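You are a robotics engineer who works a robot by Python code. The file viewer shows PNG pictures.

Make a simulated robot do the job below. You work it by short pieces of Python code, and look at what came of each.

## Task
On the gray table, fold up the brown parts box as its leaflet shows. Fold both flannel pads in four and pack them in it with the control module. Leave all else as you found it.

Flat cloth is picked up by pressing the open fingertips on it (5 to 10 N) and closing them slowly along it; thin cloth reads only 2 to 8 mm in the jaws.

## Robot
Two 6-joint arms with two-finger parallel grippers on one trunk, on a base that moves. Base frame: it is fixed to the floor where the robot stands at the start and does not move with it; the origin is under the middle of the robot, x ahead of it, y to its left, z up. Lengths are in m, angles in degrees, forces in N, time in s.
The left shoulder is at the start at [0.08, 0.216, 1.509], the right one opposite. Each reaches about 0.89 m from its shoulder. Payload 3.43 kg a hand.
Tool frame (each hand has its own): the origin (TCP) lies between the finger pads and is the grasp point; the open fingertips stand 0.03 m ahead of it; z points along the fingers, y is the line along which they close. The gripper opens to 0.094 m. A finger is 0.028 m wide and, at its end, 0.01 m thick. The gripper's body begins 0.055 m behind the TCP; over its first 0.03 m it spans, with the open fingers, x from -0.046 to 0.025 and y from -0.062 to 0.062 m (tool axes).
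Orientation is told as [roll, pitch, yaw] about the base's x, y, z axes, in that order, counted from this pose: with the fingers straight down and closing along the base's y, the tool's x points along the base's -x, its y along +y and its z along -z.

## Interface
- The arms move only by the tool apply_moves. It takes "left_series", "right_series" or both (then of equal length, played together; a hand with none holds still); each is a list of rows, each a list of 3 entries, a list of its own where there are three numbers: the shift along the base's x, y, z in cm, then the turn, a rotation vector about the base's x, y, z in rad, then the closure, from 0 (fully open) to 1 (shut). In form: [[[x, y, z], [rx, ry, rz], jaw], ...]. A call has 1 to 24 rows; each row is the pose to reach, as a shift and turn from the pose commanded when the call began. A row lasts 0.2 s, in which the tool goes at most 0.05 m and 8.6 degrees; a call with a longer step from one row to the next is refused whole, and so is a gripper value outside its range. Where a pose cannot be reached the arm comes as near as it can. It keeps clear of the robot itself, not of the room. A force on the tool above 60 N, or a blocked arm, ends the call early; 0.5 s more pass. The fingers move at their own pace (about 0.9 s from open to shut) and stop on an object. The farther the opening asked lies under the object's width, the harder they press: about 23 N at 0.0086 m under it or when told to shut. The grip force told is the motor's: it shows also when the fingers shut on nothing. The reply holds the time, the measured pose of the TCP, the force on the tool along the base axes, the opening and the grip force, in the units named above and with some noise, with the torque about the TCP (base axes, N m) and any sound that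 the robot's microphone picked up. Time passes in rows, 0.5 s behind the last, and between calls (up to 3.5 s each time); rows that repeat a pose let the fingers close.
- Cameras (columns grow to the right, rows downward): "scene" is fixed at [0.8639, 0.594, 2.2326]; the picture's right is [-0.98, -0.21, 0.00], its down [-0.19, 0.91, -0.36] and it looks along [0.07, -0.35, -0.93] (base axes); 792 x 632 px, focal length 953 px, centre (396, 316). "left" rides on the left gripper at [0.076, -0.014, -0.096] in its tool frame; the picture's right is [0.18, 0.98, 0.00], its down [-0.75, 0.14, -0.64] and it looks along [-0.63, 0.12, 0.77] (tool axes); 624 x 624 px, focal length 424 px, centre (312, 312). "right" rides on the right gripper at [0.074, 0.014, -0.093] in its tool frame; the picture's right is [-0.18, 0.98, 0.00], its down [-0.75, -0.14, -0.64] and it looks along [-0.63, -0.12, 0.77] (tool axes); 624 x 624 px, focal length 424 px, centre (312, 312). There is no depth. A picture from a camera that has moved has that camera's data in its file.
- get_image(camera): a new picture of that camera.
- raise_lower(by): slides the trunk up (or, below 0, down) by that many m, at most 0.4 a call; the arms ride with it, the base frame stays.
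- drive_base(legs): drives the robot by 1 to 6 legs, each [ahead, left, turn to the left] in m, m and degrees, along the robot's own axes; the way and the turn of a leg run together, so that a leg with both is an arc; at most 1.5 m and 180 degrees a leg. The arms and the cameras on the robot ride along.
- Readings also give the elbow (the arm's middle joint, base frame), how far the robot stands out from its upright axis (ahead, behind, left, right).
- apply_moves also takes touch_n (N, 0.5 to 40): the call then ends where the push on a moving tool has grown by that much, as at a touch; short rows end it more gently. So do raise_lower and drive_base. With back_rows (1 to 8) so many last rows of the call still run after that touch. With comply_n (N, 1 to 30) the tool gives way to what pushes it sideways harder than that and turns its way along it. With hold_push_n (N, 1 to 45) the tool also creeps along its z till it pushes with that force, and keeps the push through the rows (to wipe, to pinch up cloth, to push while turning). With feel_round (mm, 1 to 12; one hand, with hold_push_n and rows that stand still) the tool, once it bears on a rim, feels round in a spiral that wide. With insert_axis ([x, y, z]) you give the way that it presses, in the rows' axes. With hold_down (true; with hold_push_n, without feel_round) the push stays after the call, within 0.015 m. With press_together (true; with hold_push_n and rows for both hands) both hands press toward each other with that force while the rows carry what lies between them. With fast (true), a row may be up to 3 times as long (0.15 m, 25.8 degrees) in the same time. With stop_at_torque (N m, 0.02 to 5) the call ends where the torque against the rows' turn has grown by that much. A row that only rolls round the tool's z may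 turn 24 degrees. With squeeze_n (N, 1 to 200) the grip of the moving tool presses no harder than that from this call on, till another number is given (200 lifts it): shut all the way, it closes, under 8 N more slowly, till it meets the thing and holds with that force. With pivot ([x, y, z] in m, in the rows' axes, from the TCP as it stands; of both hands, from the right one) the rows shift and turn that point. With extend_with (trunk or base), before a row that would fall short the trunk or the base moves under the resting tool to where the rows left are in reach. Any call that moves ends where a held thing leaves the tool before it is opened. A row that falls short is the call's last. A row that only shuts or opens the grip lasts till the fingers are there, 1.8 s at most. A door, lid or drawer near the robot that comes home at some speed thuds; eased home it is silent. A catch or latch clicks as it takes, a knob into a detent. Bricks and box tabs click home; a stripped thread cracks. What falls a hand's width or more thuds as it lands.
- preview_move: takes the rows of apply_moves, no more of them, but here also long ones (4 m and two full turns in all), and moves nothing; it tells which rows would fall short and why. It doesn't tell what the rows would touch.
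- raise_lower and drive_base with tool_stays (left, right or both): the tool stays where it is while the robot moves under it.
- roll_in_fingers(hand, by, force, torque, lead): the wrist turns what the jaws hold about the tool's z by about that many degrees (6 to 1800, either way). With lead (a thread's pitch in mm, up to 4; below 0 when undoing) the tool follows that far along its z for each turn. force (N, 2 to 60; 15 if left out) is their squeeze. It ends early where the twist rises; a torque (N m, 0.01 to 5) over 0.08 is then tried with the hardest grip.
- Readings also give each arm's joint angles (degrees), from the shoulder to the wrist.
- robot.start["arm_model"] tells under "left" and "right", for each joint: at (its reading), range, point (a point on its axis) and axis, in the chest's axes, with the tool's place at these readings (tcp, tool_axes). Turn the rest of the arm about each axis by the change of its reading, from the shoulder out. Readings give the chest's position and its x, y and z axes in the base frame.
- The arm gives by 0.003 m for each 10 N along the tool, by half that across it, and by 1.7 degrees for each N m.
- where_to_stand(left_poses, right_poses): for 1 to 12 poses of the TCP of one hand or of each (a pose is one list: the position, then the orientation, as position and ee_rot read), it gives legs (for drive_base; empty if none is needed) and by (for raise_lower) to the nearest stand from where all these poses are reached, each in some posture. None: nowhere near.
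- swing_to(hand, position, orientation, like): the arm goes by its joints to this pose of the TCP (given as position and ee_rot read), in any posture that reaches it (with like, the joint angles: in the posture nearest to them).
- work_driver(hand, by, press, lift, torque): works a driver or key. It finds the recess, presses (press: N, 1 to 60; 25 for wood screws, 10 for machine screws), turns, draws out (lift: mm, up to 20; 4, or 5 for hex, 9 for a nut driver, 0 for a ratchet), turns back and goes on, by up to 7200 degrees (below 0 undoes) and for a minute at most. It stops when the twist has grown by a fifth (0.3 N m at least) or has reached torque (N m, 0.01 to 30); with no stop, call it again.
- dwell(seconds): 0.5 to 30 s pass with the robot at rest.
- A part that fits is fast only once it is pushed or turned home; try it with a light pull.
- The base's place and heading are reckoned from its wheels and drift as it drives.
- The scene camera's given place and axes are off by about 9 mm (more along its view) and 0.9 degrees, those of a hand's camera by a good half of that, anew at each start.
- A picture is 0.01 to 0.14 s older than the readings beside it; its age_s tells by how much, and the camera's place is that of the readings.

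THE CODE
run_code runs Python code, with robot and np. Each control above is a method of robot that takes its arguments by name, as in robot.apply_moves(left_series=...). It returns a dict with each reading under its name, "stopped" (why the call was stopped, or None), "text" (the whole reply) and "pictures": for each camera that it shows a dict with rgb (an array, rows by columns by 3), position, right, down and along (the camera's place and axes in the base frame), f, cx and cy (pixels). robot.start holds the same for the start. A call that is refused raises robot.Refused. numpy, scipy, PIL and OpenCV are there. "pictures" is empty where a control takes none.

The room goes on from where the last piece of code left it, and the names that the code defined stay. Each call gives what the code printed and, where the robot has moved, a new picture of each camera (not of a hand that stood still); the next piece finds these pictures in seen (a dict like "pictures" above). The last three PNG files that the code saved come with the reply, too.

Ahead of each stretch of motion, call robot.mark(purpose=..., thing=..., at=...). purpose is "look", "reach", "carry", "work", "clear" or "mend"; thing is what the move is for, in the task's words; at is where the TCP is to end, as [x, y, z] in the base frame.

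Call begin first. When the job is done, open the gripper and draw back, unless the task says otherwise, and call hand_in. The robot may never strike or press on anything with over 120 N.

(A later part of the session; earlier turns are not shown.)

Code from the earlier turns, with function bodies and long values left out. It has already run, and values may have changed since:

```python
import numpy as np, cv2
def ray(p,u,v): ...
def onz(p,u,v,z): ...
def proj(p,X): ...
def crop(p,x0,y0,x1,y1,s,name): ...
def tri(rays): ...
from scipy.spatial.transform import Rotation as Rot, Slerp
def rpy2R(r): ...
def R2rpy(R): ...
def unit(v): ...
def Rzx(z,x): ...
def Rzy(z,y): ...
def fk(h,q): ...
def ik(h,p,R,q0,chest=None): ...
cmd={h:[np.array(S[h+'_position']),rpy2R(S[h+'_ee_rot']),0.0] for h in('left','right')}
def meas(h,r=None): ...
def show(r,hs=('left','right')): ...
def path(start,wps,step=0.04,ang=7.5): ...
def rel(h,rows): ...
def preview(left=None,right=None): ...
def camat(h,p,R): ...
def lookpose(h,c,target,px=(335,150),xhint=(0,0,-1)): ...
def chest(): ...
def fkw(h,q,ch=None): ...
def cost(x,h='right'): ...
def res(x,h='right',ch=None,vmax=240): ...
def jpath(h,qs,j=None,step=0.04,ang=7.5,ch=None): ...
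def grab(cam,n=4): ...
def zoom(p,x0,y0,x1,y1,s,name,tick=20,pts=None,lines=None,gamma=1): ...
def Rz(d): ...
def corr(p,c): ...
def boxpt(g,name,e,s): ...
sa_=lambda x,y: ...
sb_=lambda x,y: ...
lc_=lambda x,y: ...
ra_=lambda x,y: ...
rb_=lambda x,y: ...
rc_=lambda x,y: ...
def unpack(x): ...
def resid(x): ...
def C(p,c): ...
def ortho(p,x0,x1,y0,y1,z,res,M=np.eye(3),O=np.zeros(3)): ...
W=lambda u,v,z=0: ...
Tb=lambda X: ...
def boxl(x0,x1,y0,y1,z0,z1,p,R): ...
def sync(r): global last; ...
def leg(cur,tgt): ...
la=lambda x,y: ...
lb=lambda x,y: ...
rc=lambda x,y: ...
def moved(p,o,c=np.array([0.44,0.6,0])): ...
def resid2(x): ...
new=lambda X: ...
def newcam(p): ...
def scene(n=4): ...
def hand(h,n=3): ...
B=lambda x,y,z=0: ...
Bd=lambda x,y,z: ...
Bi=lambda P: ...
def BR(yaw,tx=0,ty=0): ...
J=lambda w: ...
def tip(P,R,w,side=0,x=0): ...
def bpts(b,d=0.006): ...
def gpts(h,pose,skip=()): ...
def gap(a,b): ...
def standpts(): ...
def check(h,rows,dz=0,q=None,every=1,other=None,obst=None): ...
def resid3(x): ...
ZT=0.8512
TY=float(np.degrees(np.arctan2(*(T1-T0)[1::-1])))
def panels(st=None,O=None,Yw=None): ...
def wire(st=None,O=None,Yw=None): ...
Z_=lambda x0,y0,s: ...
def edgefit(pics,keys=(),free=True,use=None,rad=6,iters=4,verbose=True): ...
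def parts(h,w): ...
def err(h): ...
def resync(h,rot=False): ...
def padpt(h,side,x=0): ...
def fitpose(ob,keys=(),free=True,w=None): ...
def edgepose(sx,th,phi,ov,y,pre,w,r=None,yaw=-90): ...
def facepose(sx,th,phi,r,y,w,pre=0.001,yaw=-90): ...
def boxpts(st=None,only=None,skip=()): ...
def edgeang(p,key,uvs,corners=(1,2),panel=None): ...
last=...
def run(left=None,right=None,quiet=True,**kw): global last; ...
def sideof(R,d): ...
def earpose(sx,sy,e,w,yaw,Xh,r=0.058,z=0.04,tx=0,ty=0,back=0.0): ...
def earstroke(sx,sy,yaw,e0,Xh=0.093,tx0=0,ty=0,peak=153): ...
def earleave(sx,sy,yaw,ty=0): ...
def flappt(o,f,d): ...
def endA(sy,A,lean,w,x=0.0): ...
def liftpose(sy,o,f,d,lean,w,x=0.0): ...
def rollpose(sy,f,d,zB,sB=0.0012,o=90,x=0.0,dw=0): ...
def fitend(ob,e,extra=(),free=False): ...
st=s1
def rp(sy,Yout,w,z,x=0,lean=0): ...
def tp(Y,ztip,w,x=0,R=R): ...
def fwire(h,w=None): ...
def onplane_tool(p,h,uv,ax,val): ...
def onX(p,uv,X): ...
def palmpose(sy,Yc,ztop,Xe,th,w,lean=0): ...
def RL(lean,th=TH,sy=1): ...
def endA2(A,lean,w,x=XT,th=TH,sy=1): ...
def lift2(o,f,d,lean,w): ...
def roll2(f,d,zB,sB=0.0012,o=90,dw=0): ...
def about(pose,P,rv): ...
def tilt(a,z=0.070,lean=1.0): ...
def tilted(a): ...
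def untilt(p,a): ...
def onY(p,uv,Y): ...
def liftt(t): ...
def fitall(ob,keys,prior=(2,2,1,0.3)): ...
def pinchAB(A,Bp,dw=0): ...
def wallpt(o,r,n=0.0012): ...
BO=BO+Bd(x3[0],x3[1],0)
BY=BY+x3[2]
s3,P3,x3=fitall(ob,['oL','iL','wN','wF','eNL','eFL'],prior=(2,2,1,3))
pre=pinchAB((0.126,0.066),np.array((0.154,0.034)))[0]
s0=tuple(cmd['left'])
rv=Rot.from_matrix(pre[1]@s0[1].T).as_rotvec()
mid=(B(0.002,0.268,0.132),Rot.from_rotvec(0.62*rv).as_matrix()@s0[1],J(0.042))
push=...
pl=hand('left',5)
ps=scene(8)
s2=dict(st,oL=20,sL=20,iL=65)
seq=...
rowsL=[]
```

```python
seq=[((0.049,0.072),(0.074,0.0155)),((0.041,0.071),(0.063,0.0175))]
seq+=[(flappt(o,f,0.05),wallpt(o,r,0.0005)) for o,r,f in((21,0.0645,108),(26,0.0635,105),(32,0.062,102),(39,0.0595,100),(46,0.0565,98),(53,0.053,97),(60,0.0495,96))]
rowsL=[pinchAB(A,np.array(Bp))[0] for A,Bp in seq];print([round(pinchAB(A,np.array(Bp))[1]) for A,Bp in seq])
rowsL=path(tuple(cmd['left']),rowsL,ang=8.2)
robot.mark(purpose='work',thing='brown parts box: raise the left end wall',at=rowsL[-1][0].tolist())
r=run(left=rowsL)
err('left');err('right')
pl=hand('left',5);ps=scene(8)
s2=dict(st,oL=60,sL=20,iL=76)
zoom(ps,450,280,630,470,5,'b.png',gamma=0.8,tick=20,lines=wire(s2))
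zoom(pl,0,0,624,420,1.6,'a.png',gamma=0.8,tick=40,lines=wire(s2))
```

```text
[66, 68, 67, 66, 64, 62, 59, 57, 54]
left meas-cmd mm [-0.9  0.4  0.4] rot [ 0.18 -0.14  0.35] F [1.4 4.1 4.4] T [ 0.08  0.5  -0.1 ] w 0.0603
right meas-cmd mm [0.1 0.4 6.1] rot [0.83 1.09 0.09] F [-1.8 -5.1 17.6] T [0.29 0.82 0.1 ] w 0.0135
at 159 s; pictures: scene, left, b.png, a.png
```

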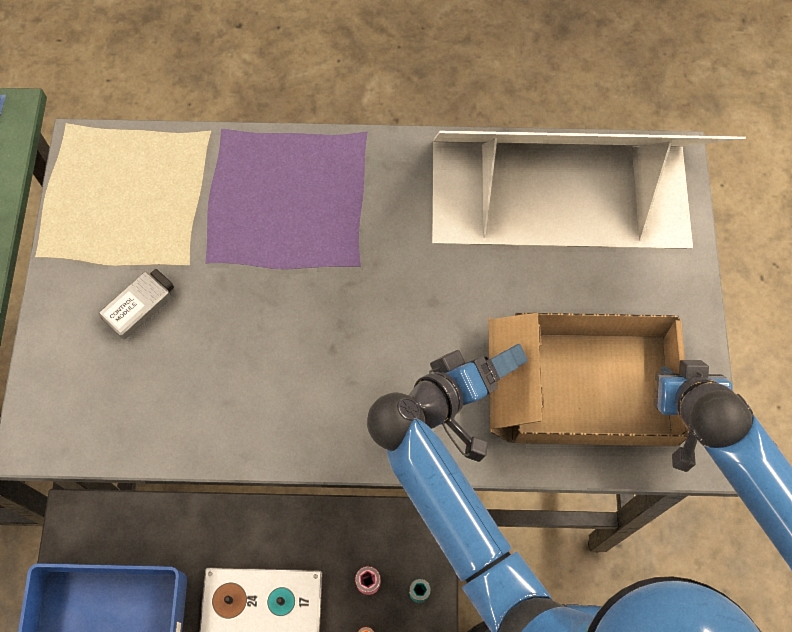

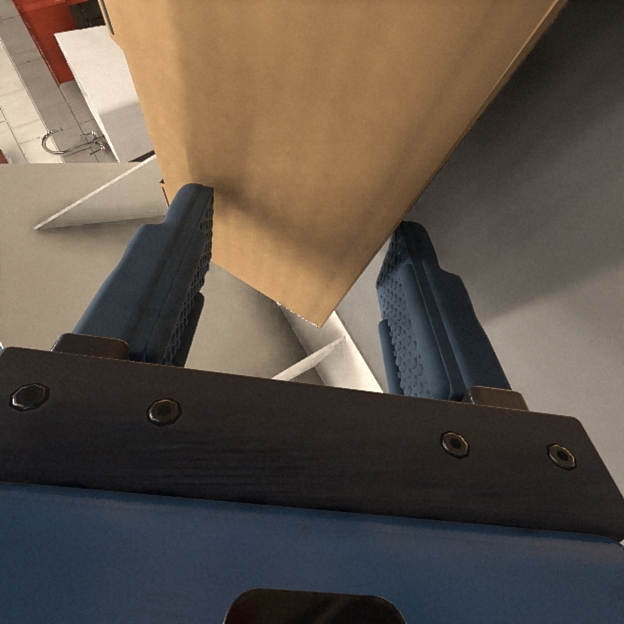

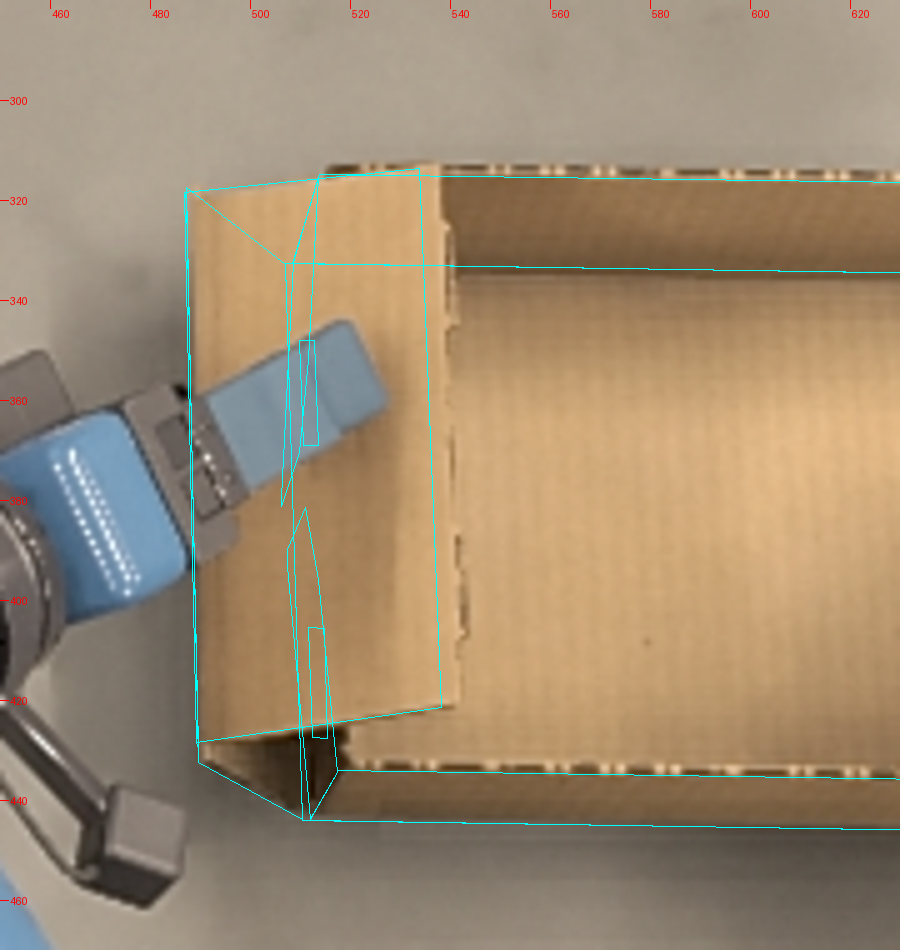

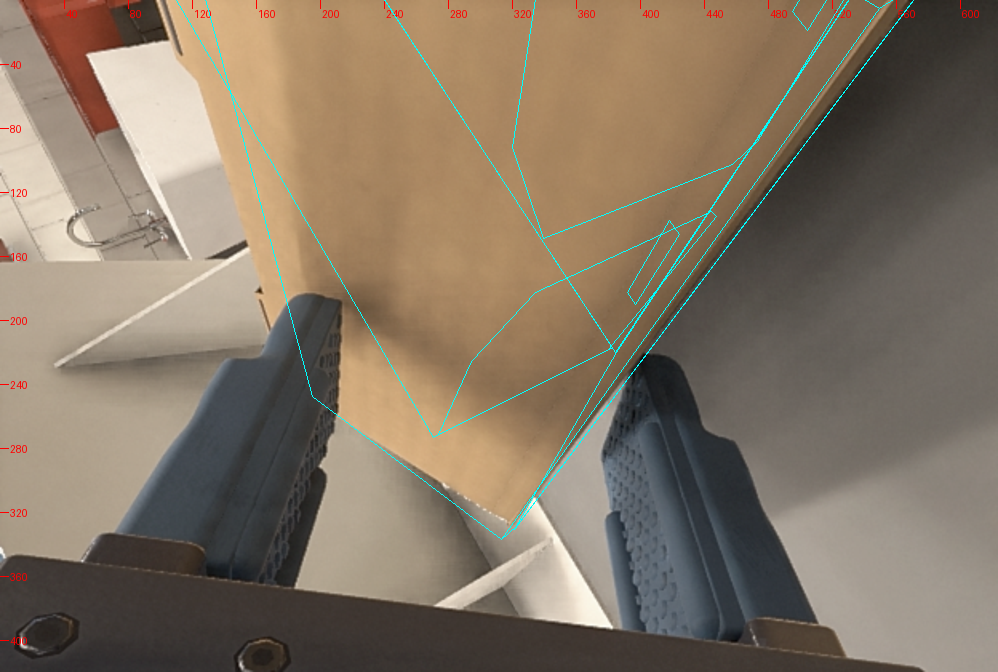

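```python
seq=[(flappt(o,f,0.05),wallpt(o,r,n)) for o,r,f,n in((68,0.046,95,0.0008),(76,0.042,94,0.0008),(83,0.038,93,0.0006),(88,0.035,93,0.0),(90,0.033,96,-0.0006),(90,0.033,106,-0.0008),(90,0.033,116,-0.0008),(90,0.033,126,-0.0008),(90,0.033,135,-0.0008))]
rowsL=[pinchAB(A,np.array(Bp))[0] for A,Bp in seq];print([(round(pinchAB(A,np.array(Bp))[1]),round(pinchAB(A,np.array(Bp))[2],3)) for A,Bp in seq])
rowsL=path(tuple(cmd['left']),rowsL,ang=8.2)
s2=dict(st,oL=90,sL=50,iL=85)
for r_ in rowsL: print(gap(gpts('left',r_),boxpts(s2,only=['wN','wF'])),end=' ')
robot.mark(purpose='work',thing='brown parts box: left end wall up, inner wall rolled in',at=rowsL[-1][0].tolist())
r=run(left=rowsL)
err('left');err('right');print(r['left_gripper_force'])
pl=hand('left',5);ps=scene(8)
zoom(ps,450,280,630,470,5,'b.png',gamma=0.8,tick=20,lines=wire(s2))
zoom(pl,0,0,624,420,1.6,'a.png',gamma=0.6,tick=40)
```

```text
[(49, np.float64(0.062)), (45, np.float64(0.065)), (42, np.float64(0.067)), (39, np.float64(0.069)), (37, np.float64(0.068)), (31, np.float64(0.061)), (24, np.float64(0.055)), (18, np.float64(0.048)), (11, np.float64(0.042))]
(0.057, 'cam', 'wN') (0.049, 'cam', 'wN') (0.043, 'cam', 'wN') (0.038, 'cam', 'wN') (0.036, 'cam', 'wN') (0.034, 'cam', 'wN') (0.032, 'cam', 'wN') (0.031, 'cam', 'wN') (0.03, 'cam', 'wN') left meas-cmd mm [-0.3  0.1  0.7] rot [ 0.08 -0.29  0.35] F [0.8 0.3 3.9] T [0.14 0.22 0.3 ] w 0.0431
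right meas-cmd mm [0.1 0.4 6.1] rot [0.83 1.09 0.09] F [-1.9 -3.5 17.2] T [0.27 0.73 0.07] w 0.0135
2.4
at 161 s; pictures: scene, left, b.png, a.png
```

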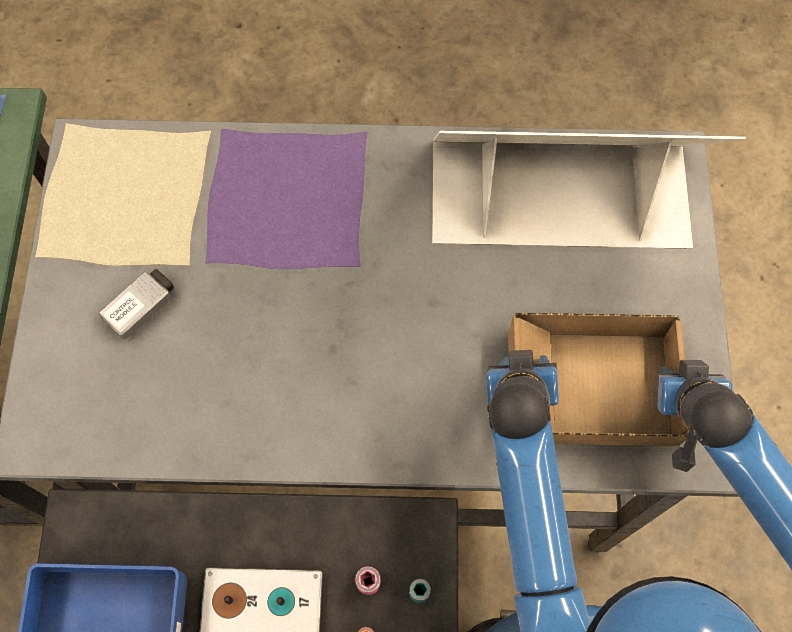

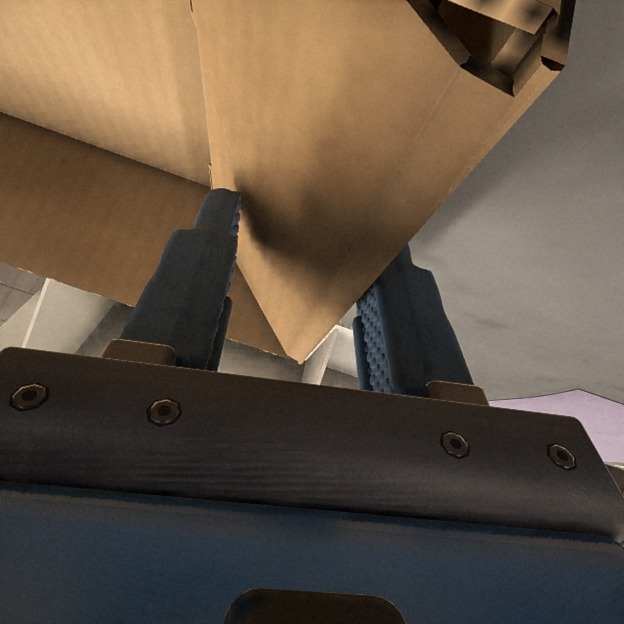

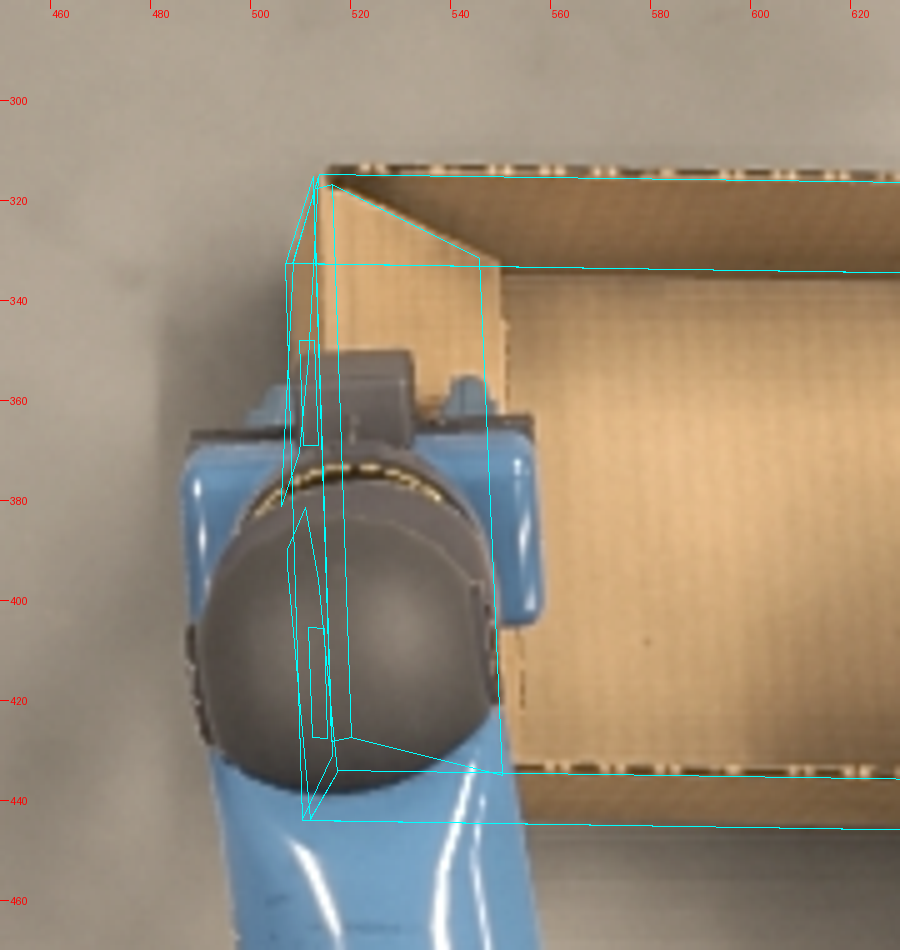

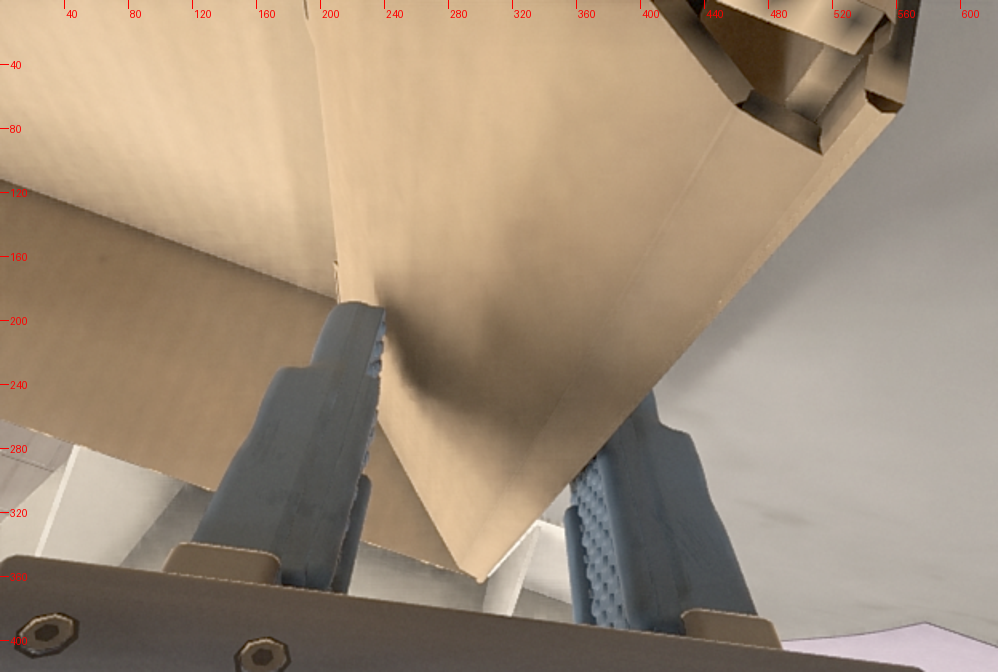

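```python
pl=hand('left',10)
zoom(pl,380,0,600,130,4.8,'a.png',gamma=0.5,tick=10)
for uv in((410,0),(461,66),(513,96),(545,45),(541,58),(563,69),(574,0),(533,35),(556,10),(492,64),(445,0)): print(uv,onX(pl,uv,-0.0837),onX(pl,uv,-0.088))
```

```text
(410, 0) [-0.0837  0.1063  0.069 ] [-0.088   0.1061  0.0753]
(461, 66) [-0.0837  0.113   0.0747] [-0.088   0.1118  0.0802]
(513, 96) [-0.0837  0.1186  0.0759] [-0.088   0.1166  0.0812]
(545, 45) [-0.0837  0.1209  0.0678] [-0.088   0.1186  0.0743]
(541, 58) [-0.0837  0.1207  0.0698] [-0.088   0.1184  0.0759]
(563, 69) [-0.0837  0.1232  0.0701] [-0.088   0.1206  0.0762]
(574, 0) [-0.0837  0.1233  0.0598] [-0.088   0.1206  0.0674]
(533, 35) [-0.0837  0.1195  0.0671] [-0.088   0.1174  0.0737]
(556, 10) [-0.0837  0.1215  0.0623] [-0.088   0.1191  0.0696]
(492, 64) [-0.0837  0.1159  0.073 ] [-0.088   0.1143  0.0787]
(445, 0) [-0.0837  0.1097  0.0671] [-0.088   0.109   0.0737]
at 161 s; pictures: a.png
```

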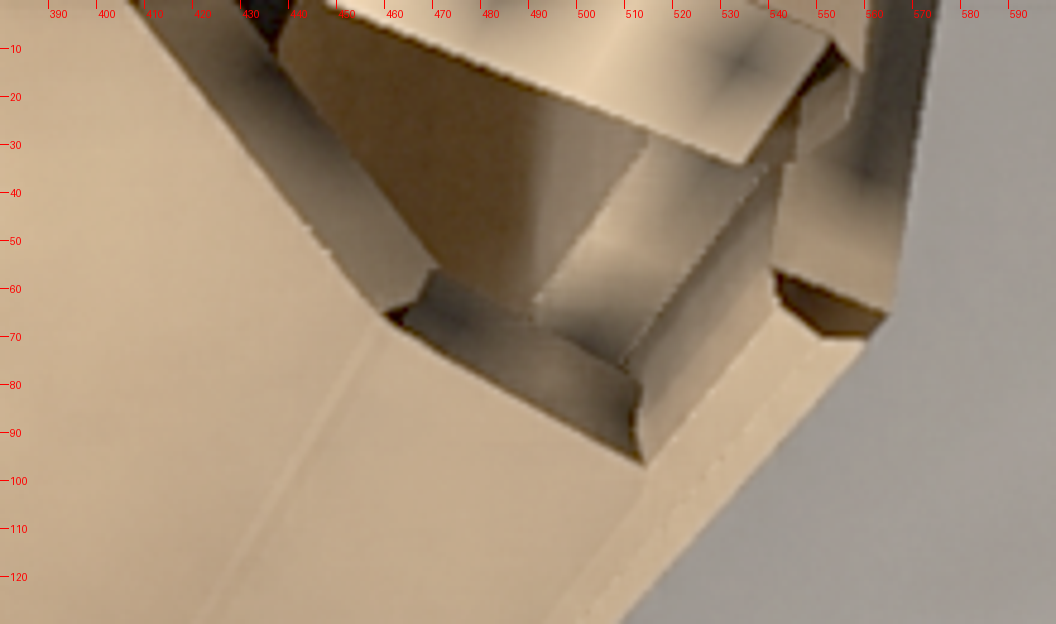

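```python
st.update(oL=90,sL=95,iL=85)
rowsL=[pinchAB(flappt(90,f,0.05),wallpt(90,r_,-0.0008))[0] for f,r_ in((143,0.032),(150,0.030))]
rowsL+=[palmpose(1,0.1085,0.088,-0.046,33,0.031,0),palmpose(1,0.1105,0.081,-0.046,33,0.029,0)]
rowsL+=[palmpose(1,y,0.0805,-0.046,33,w,l) for y,w,l in((0.1125,0.024,0.5),(0.115,0.017,1),(0.117,0.008,1.5),(0.1175,0.0,2),(0.1175,0.0,2),(0.1175,0.0,2))]
rowsL=path(tuple(cmd['left']),rowsL,ang=8.2)
for r_ in rowsL: print(Bi(r_[0]),round(0.094*(1-r_[2]),3),gap(gpts('left',r_),boxpts(st,only=['wN','wF','floor'])))
robot.mark(purpose='work',thing='brown parts box: press the left inner wall out against the ears',at=rowsL[-1][0].tolist())
r=run(left=rowsL,squeeze_n=16)
err('left');err('right');print(r['left_gripper_force'])
pl=hand('left',8);ps=scene(16)
zoom(ps,490,295,560,450,7,'b.png',gamma=0.7,tick=10)
zoom(pl,240,250,460,430,4.5,'a.png',gamma=0.4,tick=10)
```

```text
[0.0038 0.1067 0.0665] 0.037 (0.028, 'cam', 'wN')
[0.0038 0.1078 0.0636] 0.032 (0.026, 'cam', 'wN')
[0.0049 0.1085 0.0555] 0.031 (0.018, 'cam', 'wN')
[0.0049 0.1105 0.0485] 0.029 (0.013, 'cam', 'wN')
[0.0049 0.1128 0.048 ] 0.024 (0.012, 'cam', 'wN')
[0.0049 0.1156 0.048 ] 0.017 (0.012, 'cam', 'wN')
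[0.0049 0.1179 0.048 ] 0.008 (0.012, 'cam', 'wN')
[0.0049 0.1186 0.048 ] 0.0 (0.011, 'cam', 'wN')
[0.0049 0.1186 0.048 ] 0.0 (0.011, 'cam', 'wN')
[0.0049 0.1186 0.048 ] 0.0 (0.011, 'cam', 'wN')
left meas-cmd mm [-0.9 -6.3  3.8] rot [-2.09 -0.59 -0.37] F [  0.8 -13.8   9.4] T [-0.87 -0.1   0.04] w 0.0284
right meas-cmd mm [0.2 1.6 6.2] rot [0.91 1.09 0.14] F [-1.   3.1 14.9] T [0.26 0.66 0.03] w 0.0135
14.2
at 163 s; pictures: scene, left, b.png, a.png
```

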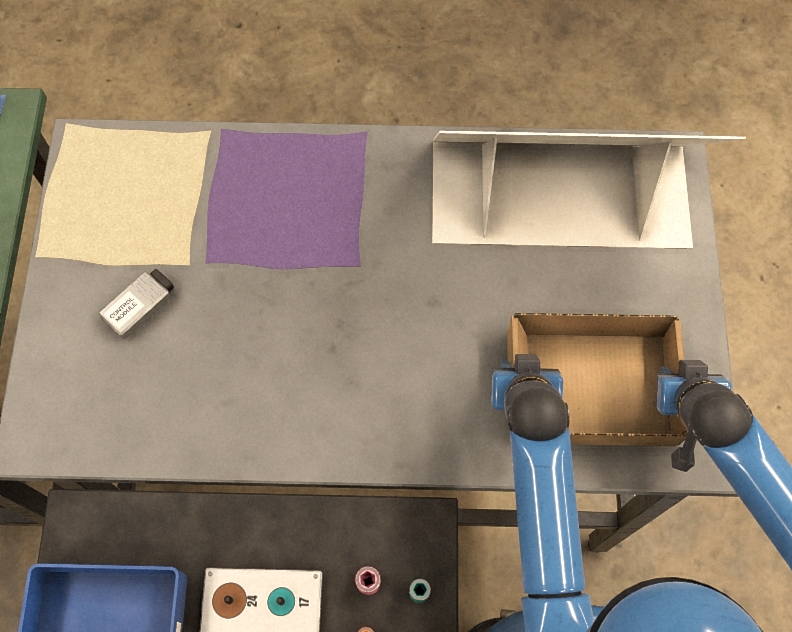

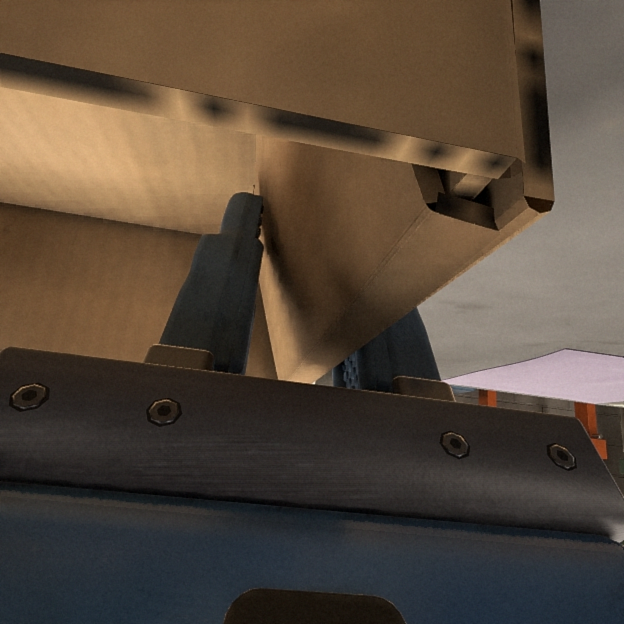

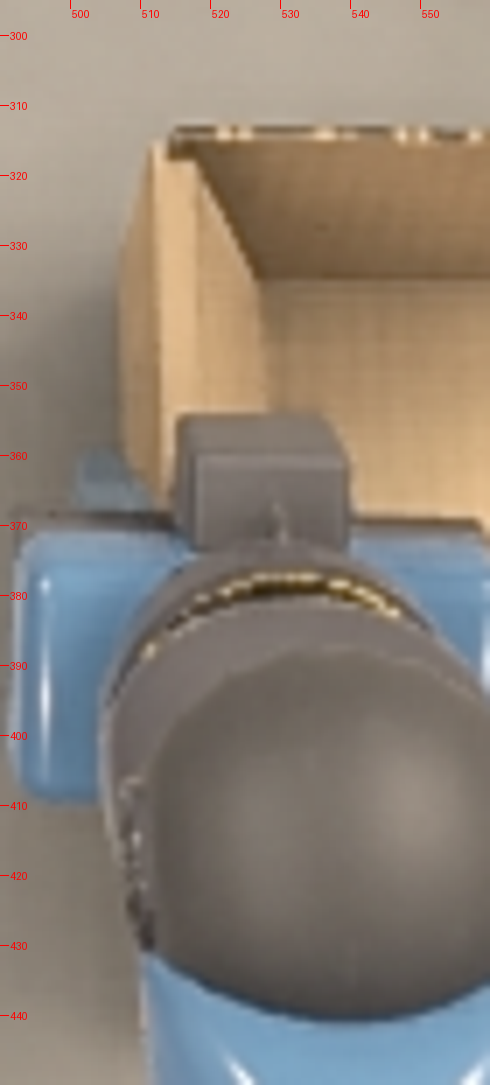

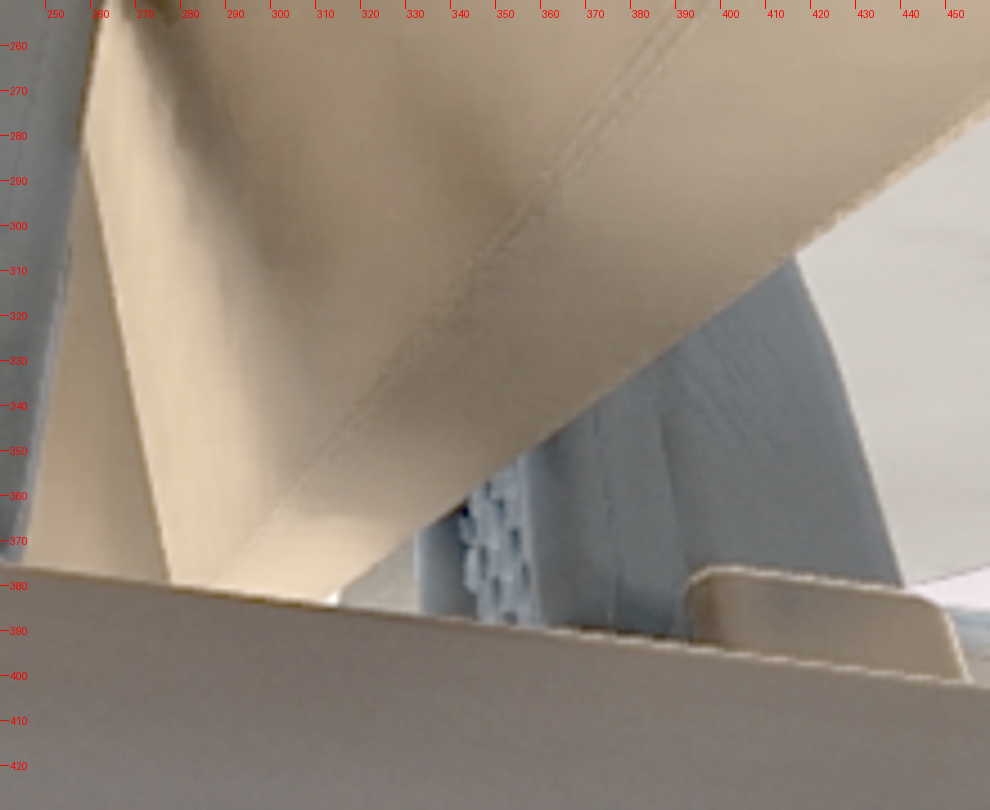

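```python
rowsL=[palmpose(1,0.1170,z,-0.046,33,0.0,2) for z in(0.083,0.0855,0.087,0.087,0.087)]
robot.mark(purpose='work',thing='brown parts box: press the left inner wall out against the ears',at=rowsL[-1][0].tolist())
r=run(left=rowsL,squeeze_n=200)
err('left');err('right');print(r['left_gripper_force'])
pl=hand('left',8);ps=scene(16)
zoom(ps,490,295,560,450,7,'b.png',gamma=0.7,tick=10)
zoom(pl,220,130,560,430,3,'a.png',gamma=0.45,tick=20)
```

```text
left meas-cmd mm [-0.9  0.3 -0.1] rot [-1.17 -0.4  -0.17] F [ 1.4 -0.7  2.9] T [-0.65  0.02  0.09] w 0.0151
right meas-cmd mm [0.3 2.6 6.2] rot [0.83 1.09 0.19] F [-1.7  0.5 16.9] T [0.32 0.68 0.25] w 0.0135
22.2
at 165 s; pictures: scene, left, b.png, a.png
```

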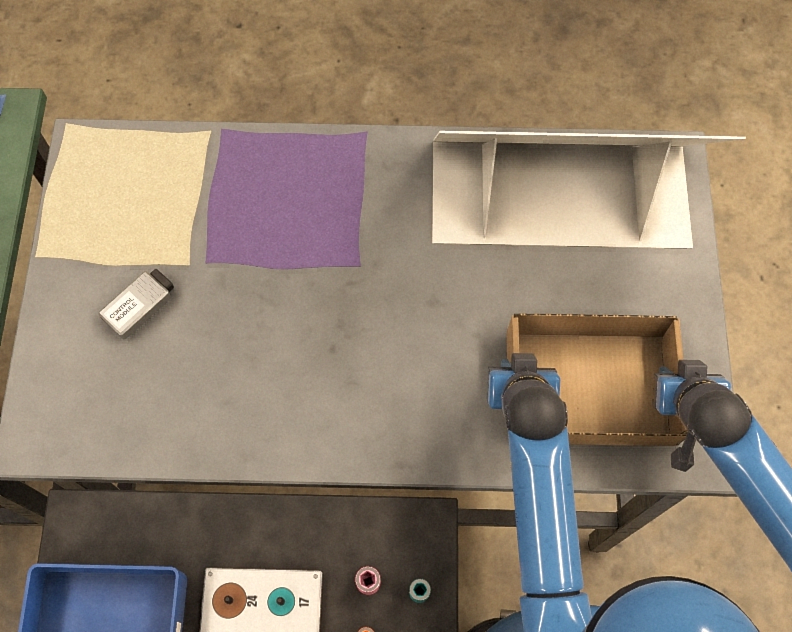

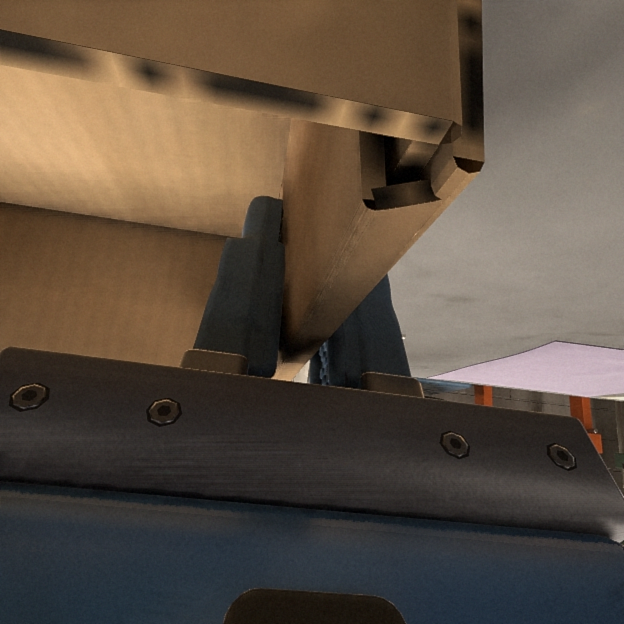

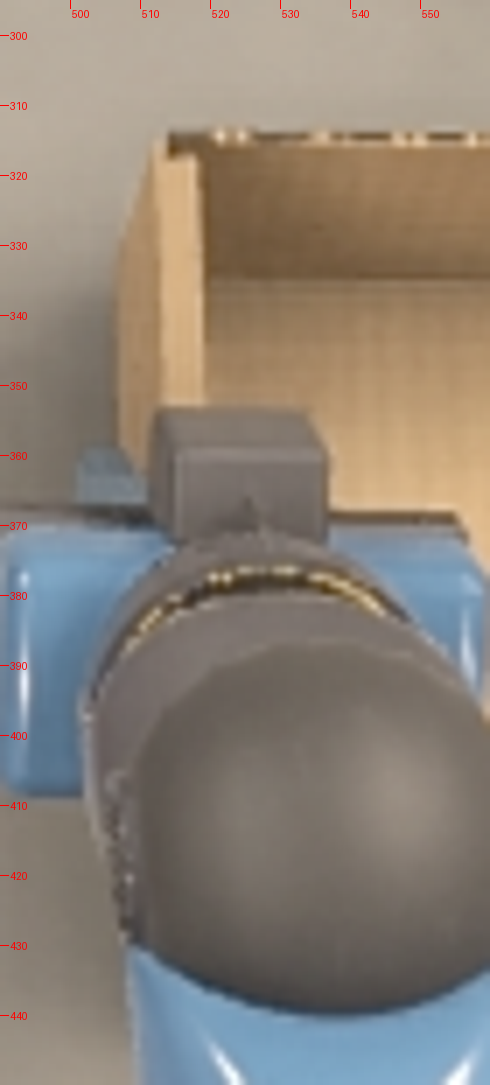

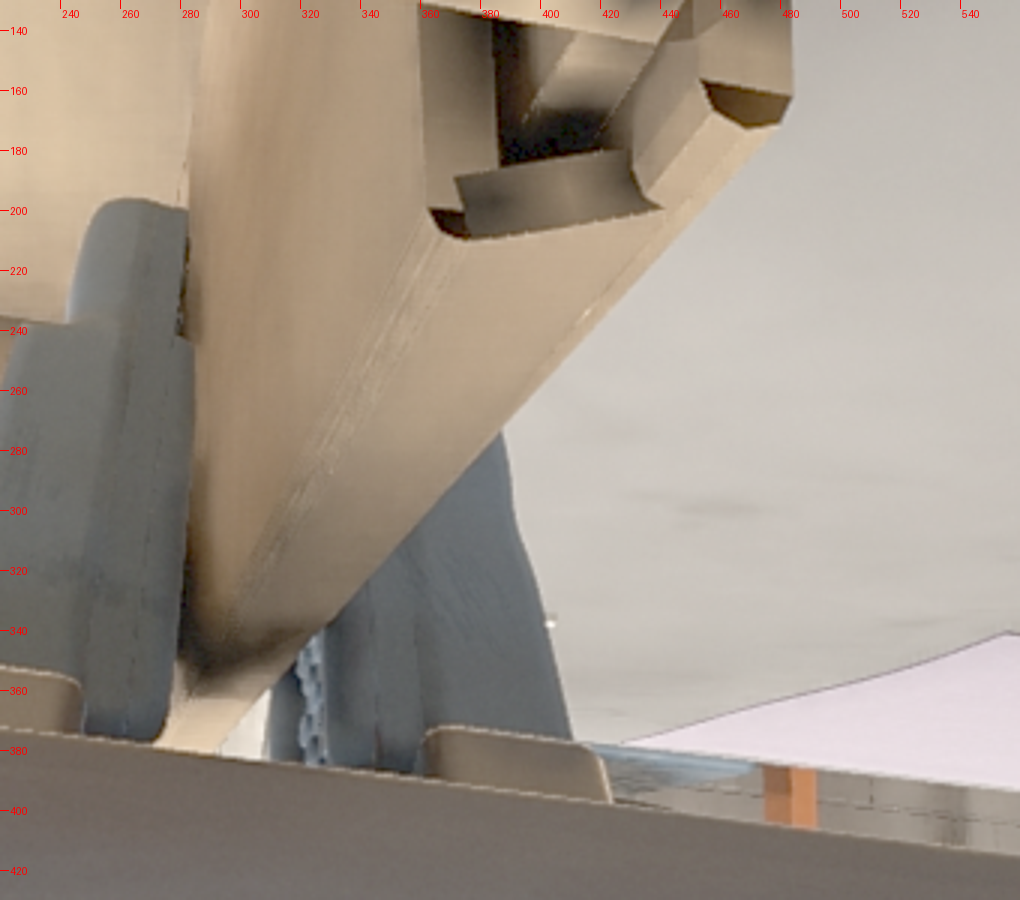

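```python
print([Bi(onz(pl,*uv,ZT+0.003)) for uv in((289,122),(284,180))],[onX(pl,uv,-0.088) for uv in((483,160),(454,156))])
rowsL=[palmpose(1,y,0.087,-0.046,33,0.0,l) for y,l in((0.1166,4),(0.1162,6),(0.1158,7.5),(0.1156,8.5),(0.1156,8.5))]
robot.mark(purpose='work',thing='brown parts box: press the left inner wall out against the ears',at=rowsL[-1][0].tolist())
r=run(left=rowsL)
err('left');err('right');print(r['left_gripper_force'])
pl=hand('left',8);ps=scene(16)
zoom(ps,490,295,560,450,7,'b.png',gamma=0.7,tick=10)
zoom(pl,220,100,560,400,3,'a.png',gamma=0.45,tick=20)
```

```text
[array([-0.0039,  0.1089,  0.003 ]), array([0.0274, 0.1101, 0.003 ])] [array([-0.088 ,  0.1229,  0.0744]), array([-0.088 ,  0.1206,  0.0746])]
left meas-cmd mm [-0.8 -0.8  0.9] rot [-1.98 -0.44 -0.28] F [ 0.8 -1.8  2.9] T [-1.11 -0.18 -0.29] w 0.0156
right meas-cmd mm [0.4 2.2 6.2] rot [1.08 1.09 0.15] F [-1.5  1.1 16.7] T [0.43 0.76 0.27] w 0.0135
23.3
at 167 s; pictures: scene, left, b.png, a.png
```

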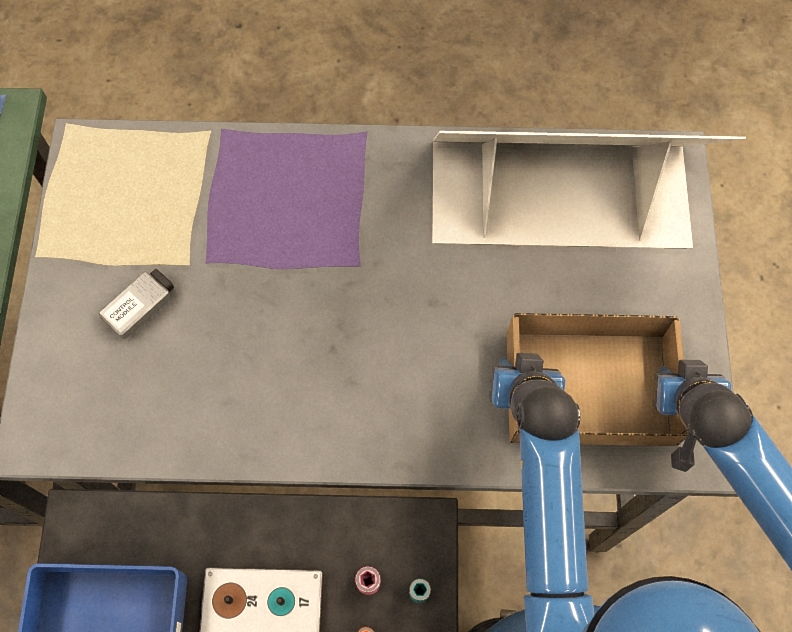

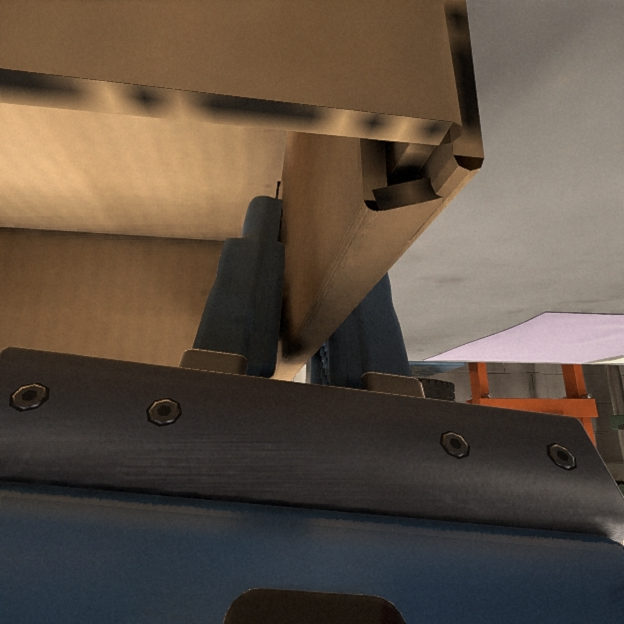

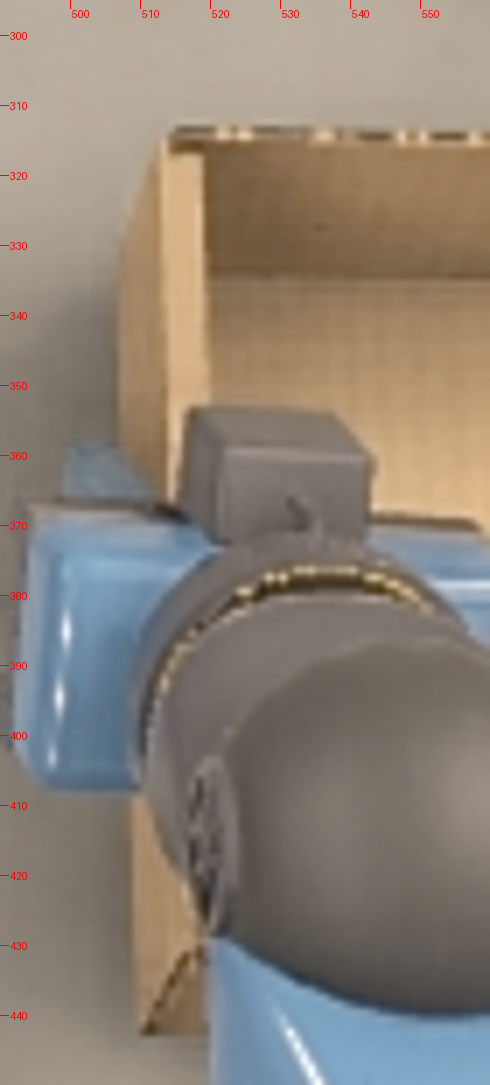

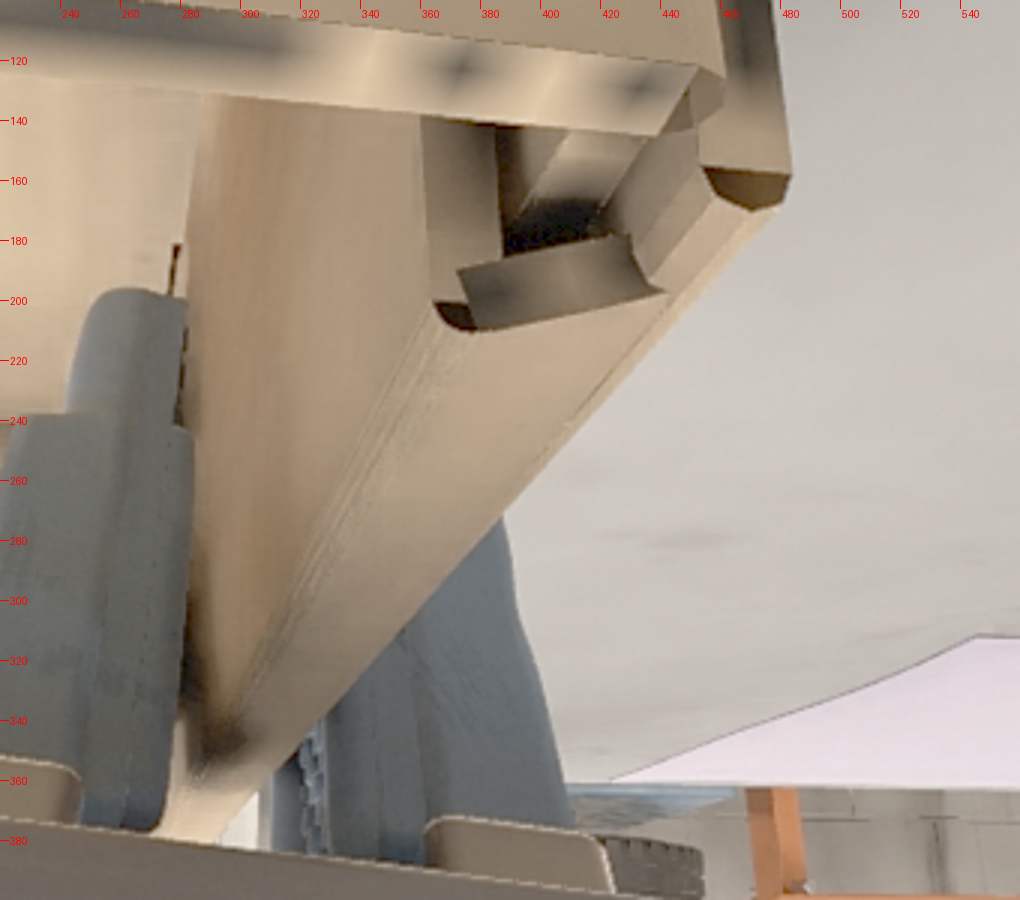

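```python
rowsL=[palmpose(1,y,z,-0.046,33,0.0,l) for y,z,l in((0.1158,0.086,7.5),(0.1162,0.083,6.5),(0.1168,0.078,5.5),(0.1173,0.072,5),(0.1175,0.066,5),(0.1175,0.061,5),(0.1175,0.057,5),(0.1175,0.056,5),(0.1175,0.056,5))]
robot.mark(purpose='work',thing='brown parts box: press the left roll down into its slots',at=rowsL[-1][0].tolist())
r=run(left=rowsL,squeeze_n=8)
err('left');err('right');print(r['left_gripper_force'])
p_,R_=meas('left');print('palm',Bi(p_+R_@[0.025,0,-0.055]))
pl=hand('left',8)
zoom(pl,240,200,560,450,3,'a.png',gamma=0.45,tick=20)
```

```text
['heard: click, click']
left meas-cmd mm [-1.1 -0.  15.8] rot [-0.43  0.68  0.03] F [-4.2 -1.5 39.5] T [-0.28  1.48  0.37] w 0.0162
right meas-cmd mm [0.2 2.3 6.2] rot [0.83 1.09 0.09] F [ 4.2  4.  12.9] T [0.3  0.9  0.22] w 0.0135
8.2
palm [-0.0467  0.1177  0.0724]
at 169 s; pictures: scene, left, a.png
```

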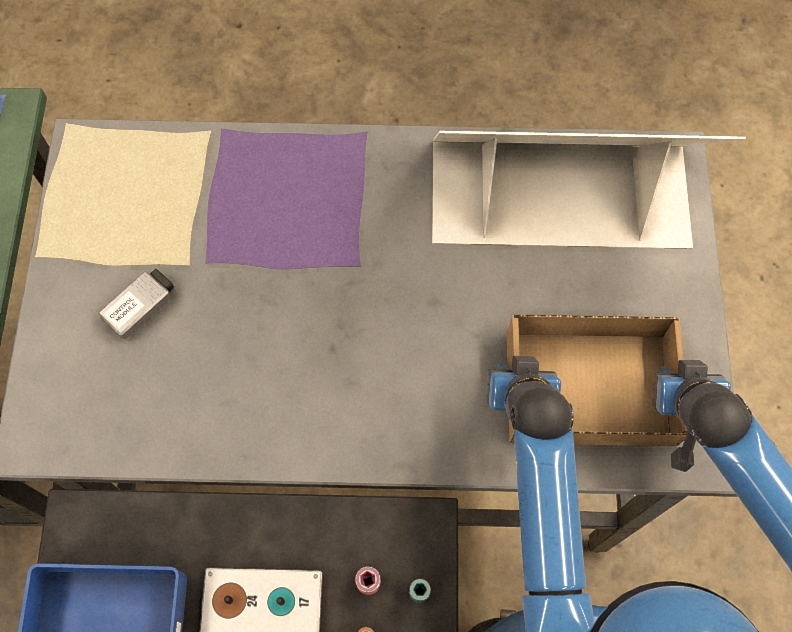

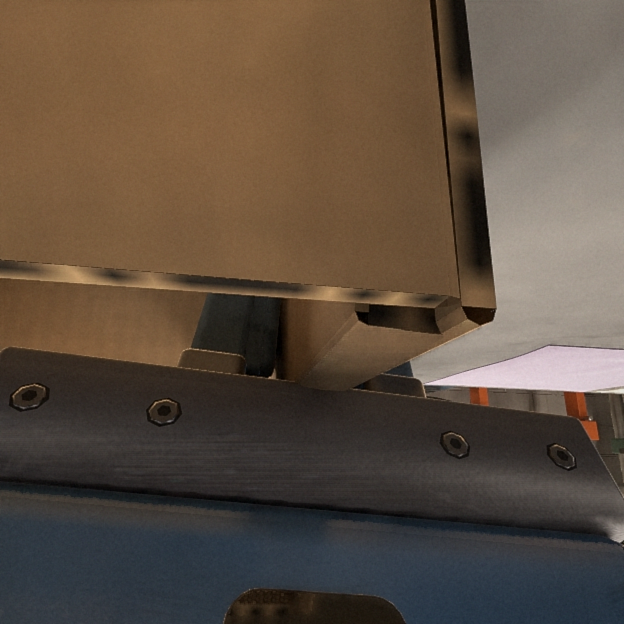

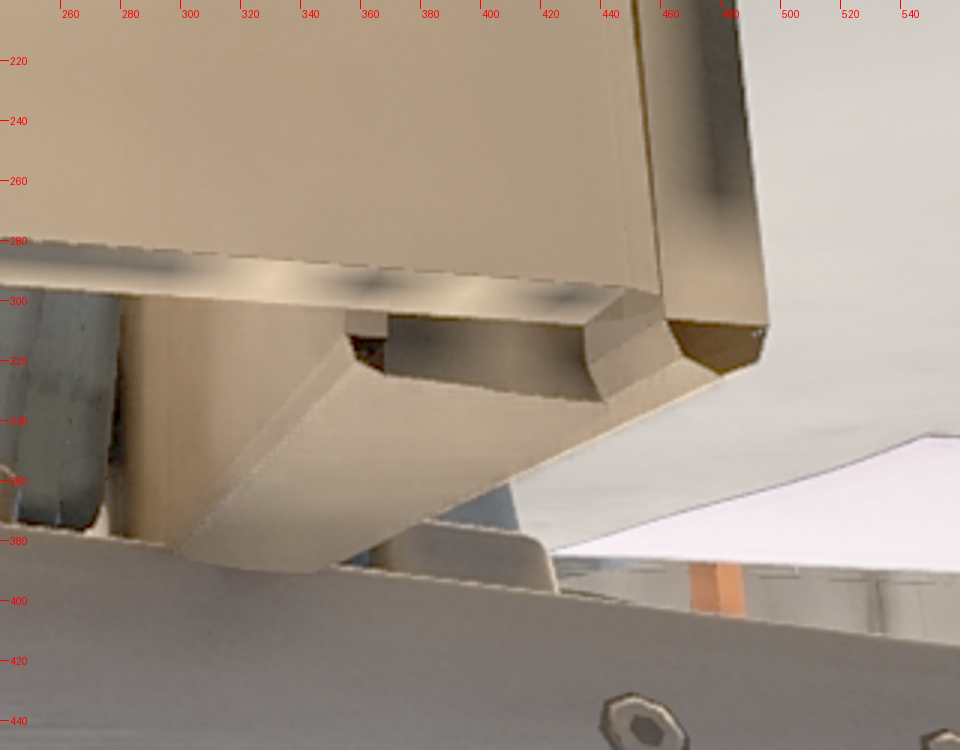

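```python
st.update(oL=90,sL=90,iL=90,eNL=90,eFL=90,wN=89,wF=89)
ps=scene(8)
T=lambda uv,z:Tb(onz(ps,*uv,z))
print('floor cover',[T(uv,0) for uv in((0,0),(396,0),(791,0),(791,300),(791,631),(396,122))])
print('green top corner',[T((42,88),z) for z in(0.75,0.85,0.95)],'edge',T((0,345),0.85),T((0,88),0.85))
print('purple',[T(uv,ZT+.002) for uv in((221,129),(367,132),(360,266),(206,263))])
print('cream',[T(uv,ZT+.002) for uv in((65,123),(211,131),(190,265),(35,257))])
print('module',T((135,303),ZT+0.03))
print('box',Tb(BO),BY-TY,'base',Tb(np.r_[last['robot x, y, heading'][:2],0]),last['robot x, y, heading'][2]-TY)
print(robot.start['text'] if 'text' in robot.start else robot.start.keys())
zoom(ps,0,60,130,360,3.5,'a.png',gamma=0.6)
```

```text
floor cover [array([ 1.6906, -0.9545, -0.8512]), array([ 0.5406, -0.9819, -0.8512]), array([-0.6086, -1.0093, -0.8512]), array([-0.4841, -0.0597, -0.8512]), array([-0.3789,  0.7431, -0.8512]), array([ 0.5313, -0.5662, -0.8512])]
green top corner [array([ 1.1783, -0.1324, -0.1012]), array([ 1.1327, -0.0628, -0.0012]), array([1.0871, 0.0068, 0.0988])] edge [ 1.1219  0.409  -0.0012] [ 1.2051 -0.0611 -0.0012]
purple [array([0.8158, 0.0145, 0.002 ]), array([0.5689, 0.0146, 0.002 ]), array([0.5716, 0.2637, 0.002 ]), array([0.8171, 0.2641, 0.002 ])]
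cream [array([1.081 , 0.0089, 0.002 ]), array([0.8323, 0.0189, 0.002 ]), array([0.8422, 0.2682, 0.002 ]), array([1.091 , 0.2599, 0.002 ])]
module [0.9131 0.347  0.03  ]
box [ 0.2169  0.4592 -0.    ] -89.5813835517356 base [ 0.0883  0.9659 -0.8512] -91.38868477947764
t: 0.0
left_position: [0.5223, 0.209, 1.0634]
left_ee_rot: [0.0, 0.0, 0.0]
left_force: [0.0, 0.0, 0.0]
left_ft_torque: [0.0, 0.0, 0.0]
left_width: 0.094
left_gripper_force: 0.1
left_joint angles: [-0.9, 16.4, 0.0, 98.0, 0.0, -114.4, 0.9]
left_elbow: [0.218, 0.214, 1.171]
right_position: [0.4564, -0.1733, 1.0315]
right_ee_rot: [0.0, 0.0, 0.0]
right_force: [0.0, 0.0, 0.0]
right_ft_torque: [0.0, 0.0, 0.0]
right_width: 0.094
right_gripper_force: 0.1
right_joint angles: [-6.4, 5.3, 0.0, 106.8, 0.0, -112.2, 6.4]
right_elbow: [0.15, -0.208, 1.151]
trunk travel left (down, up): [-0.84, 0.0]
robot x, y, heading: [-0.0003, -0.0006, -0.2]
stands out: [0.57, 0.33, 0.3, 0.3]
chest position: [0.0003, 0.0, 1.5084]
chest axes: [[1.0, 0.0, -0.0002], [0.0, 1.0, 0.0], [0.0002, 0.0, 1.0]]
at 169 s; pictures: a.png
```

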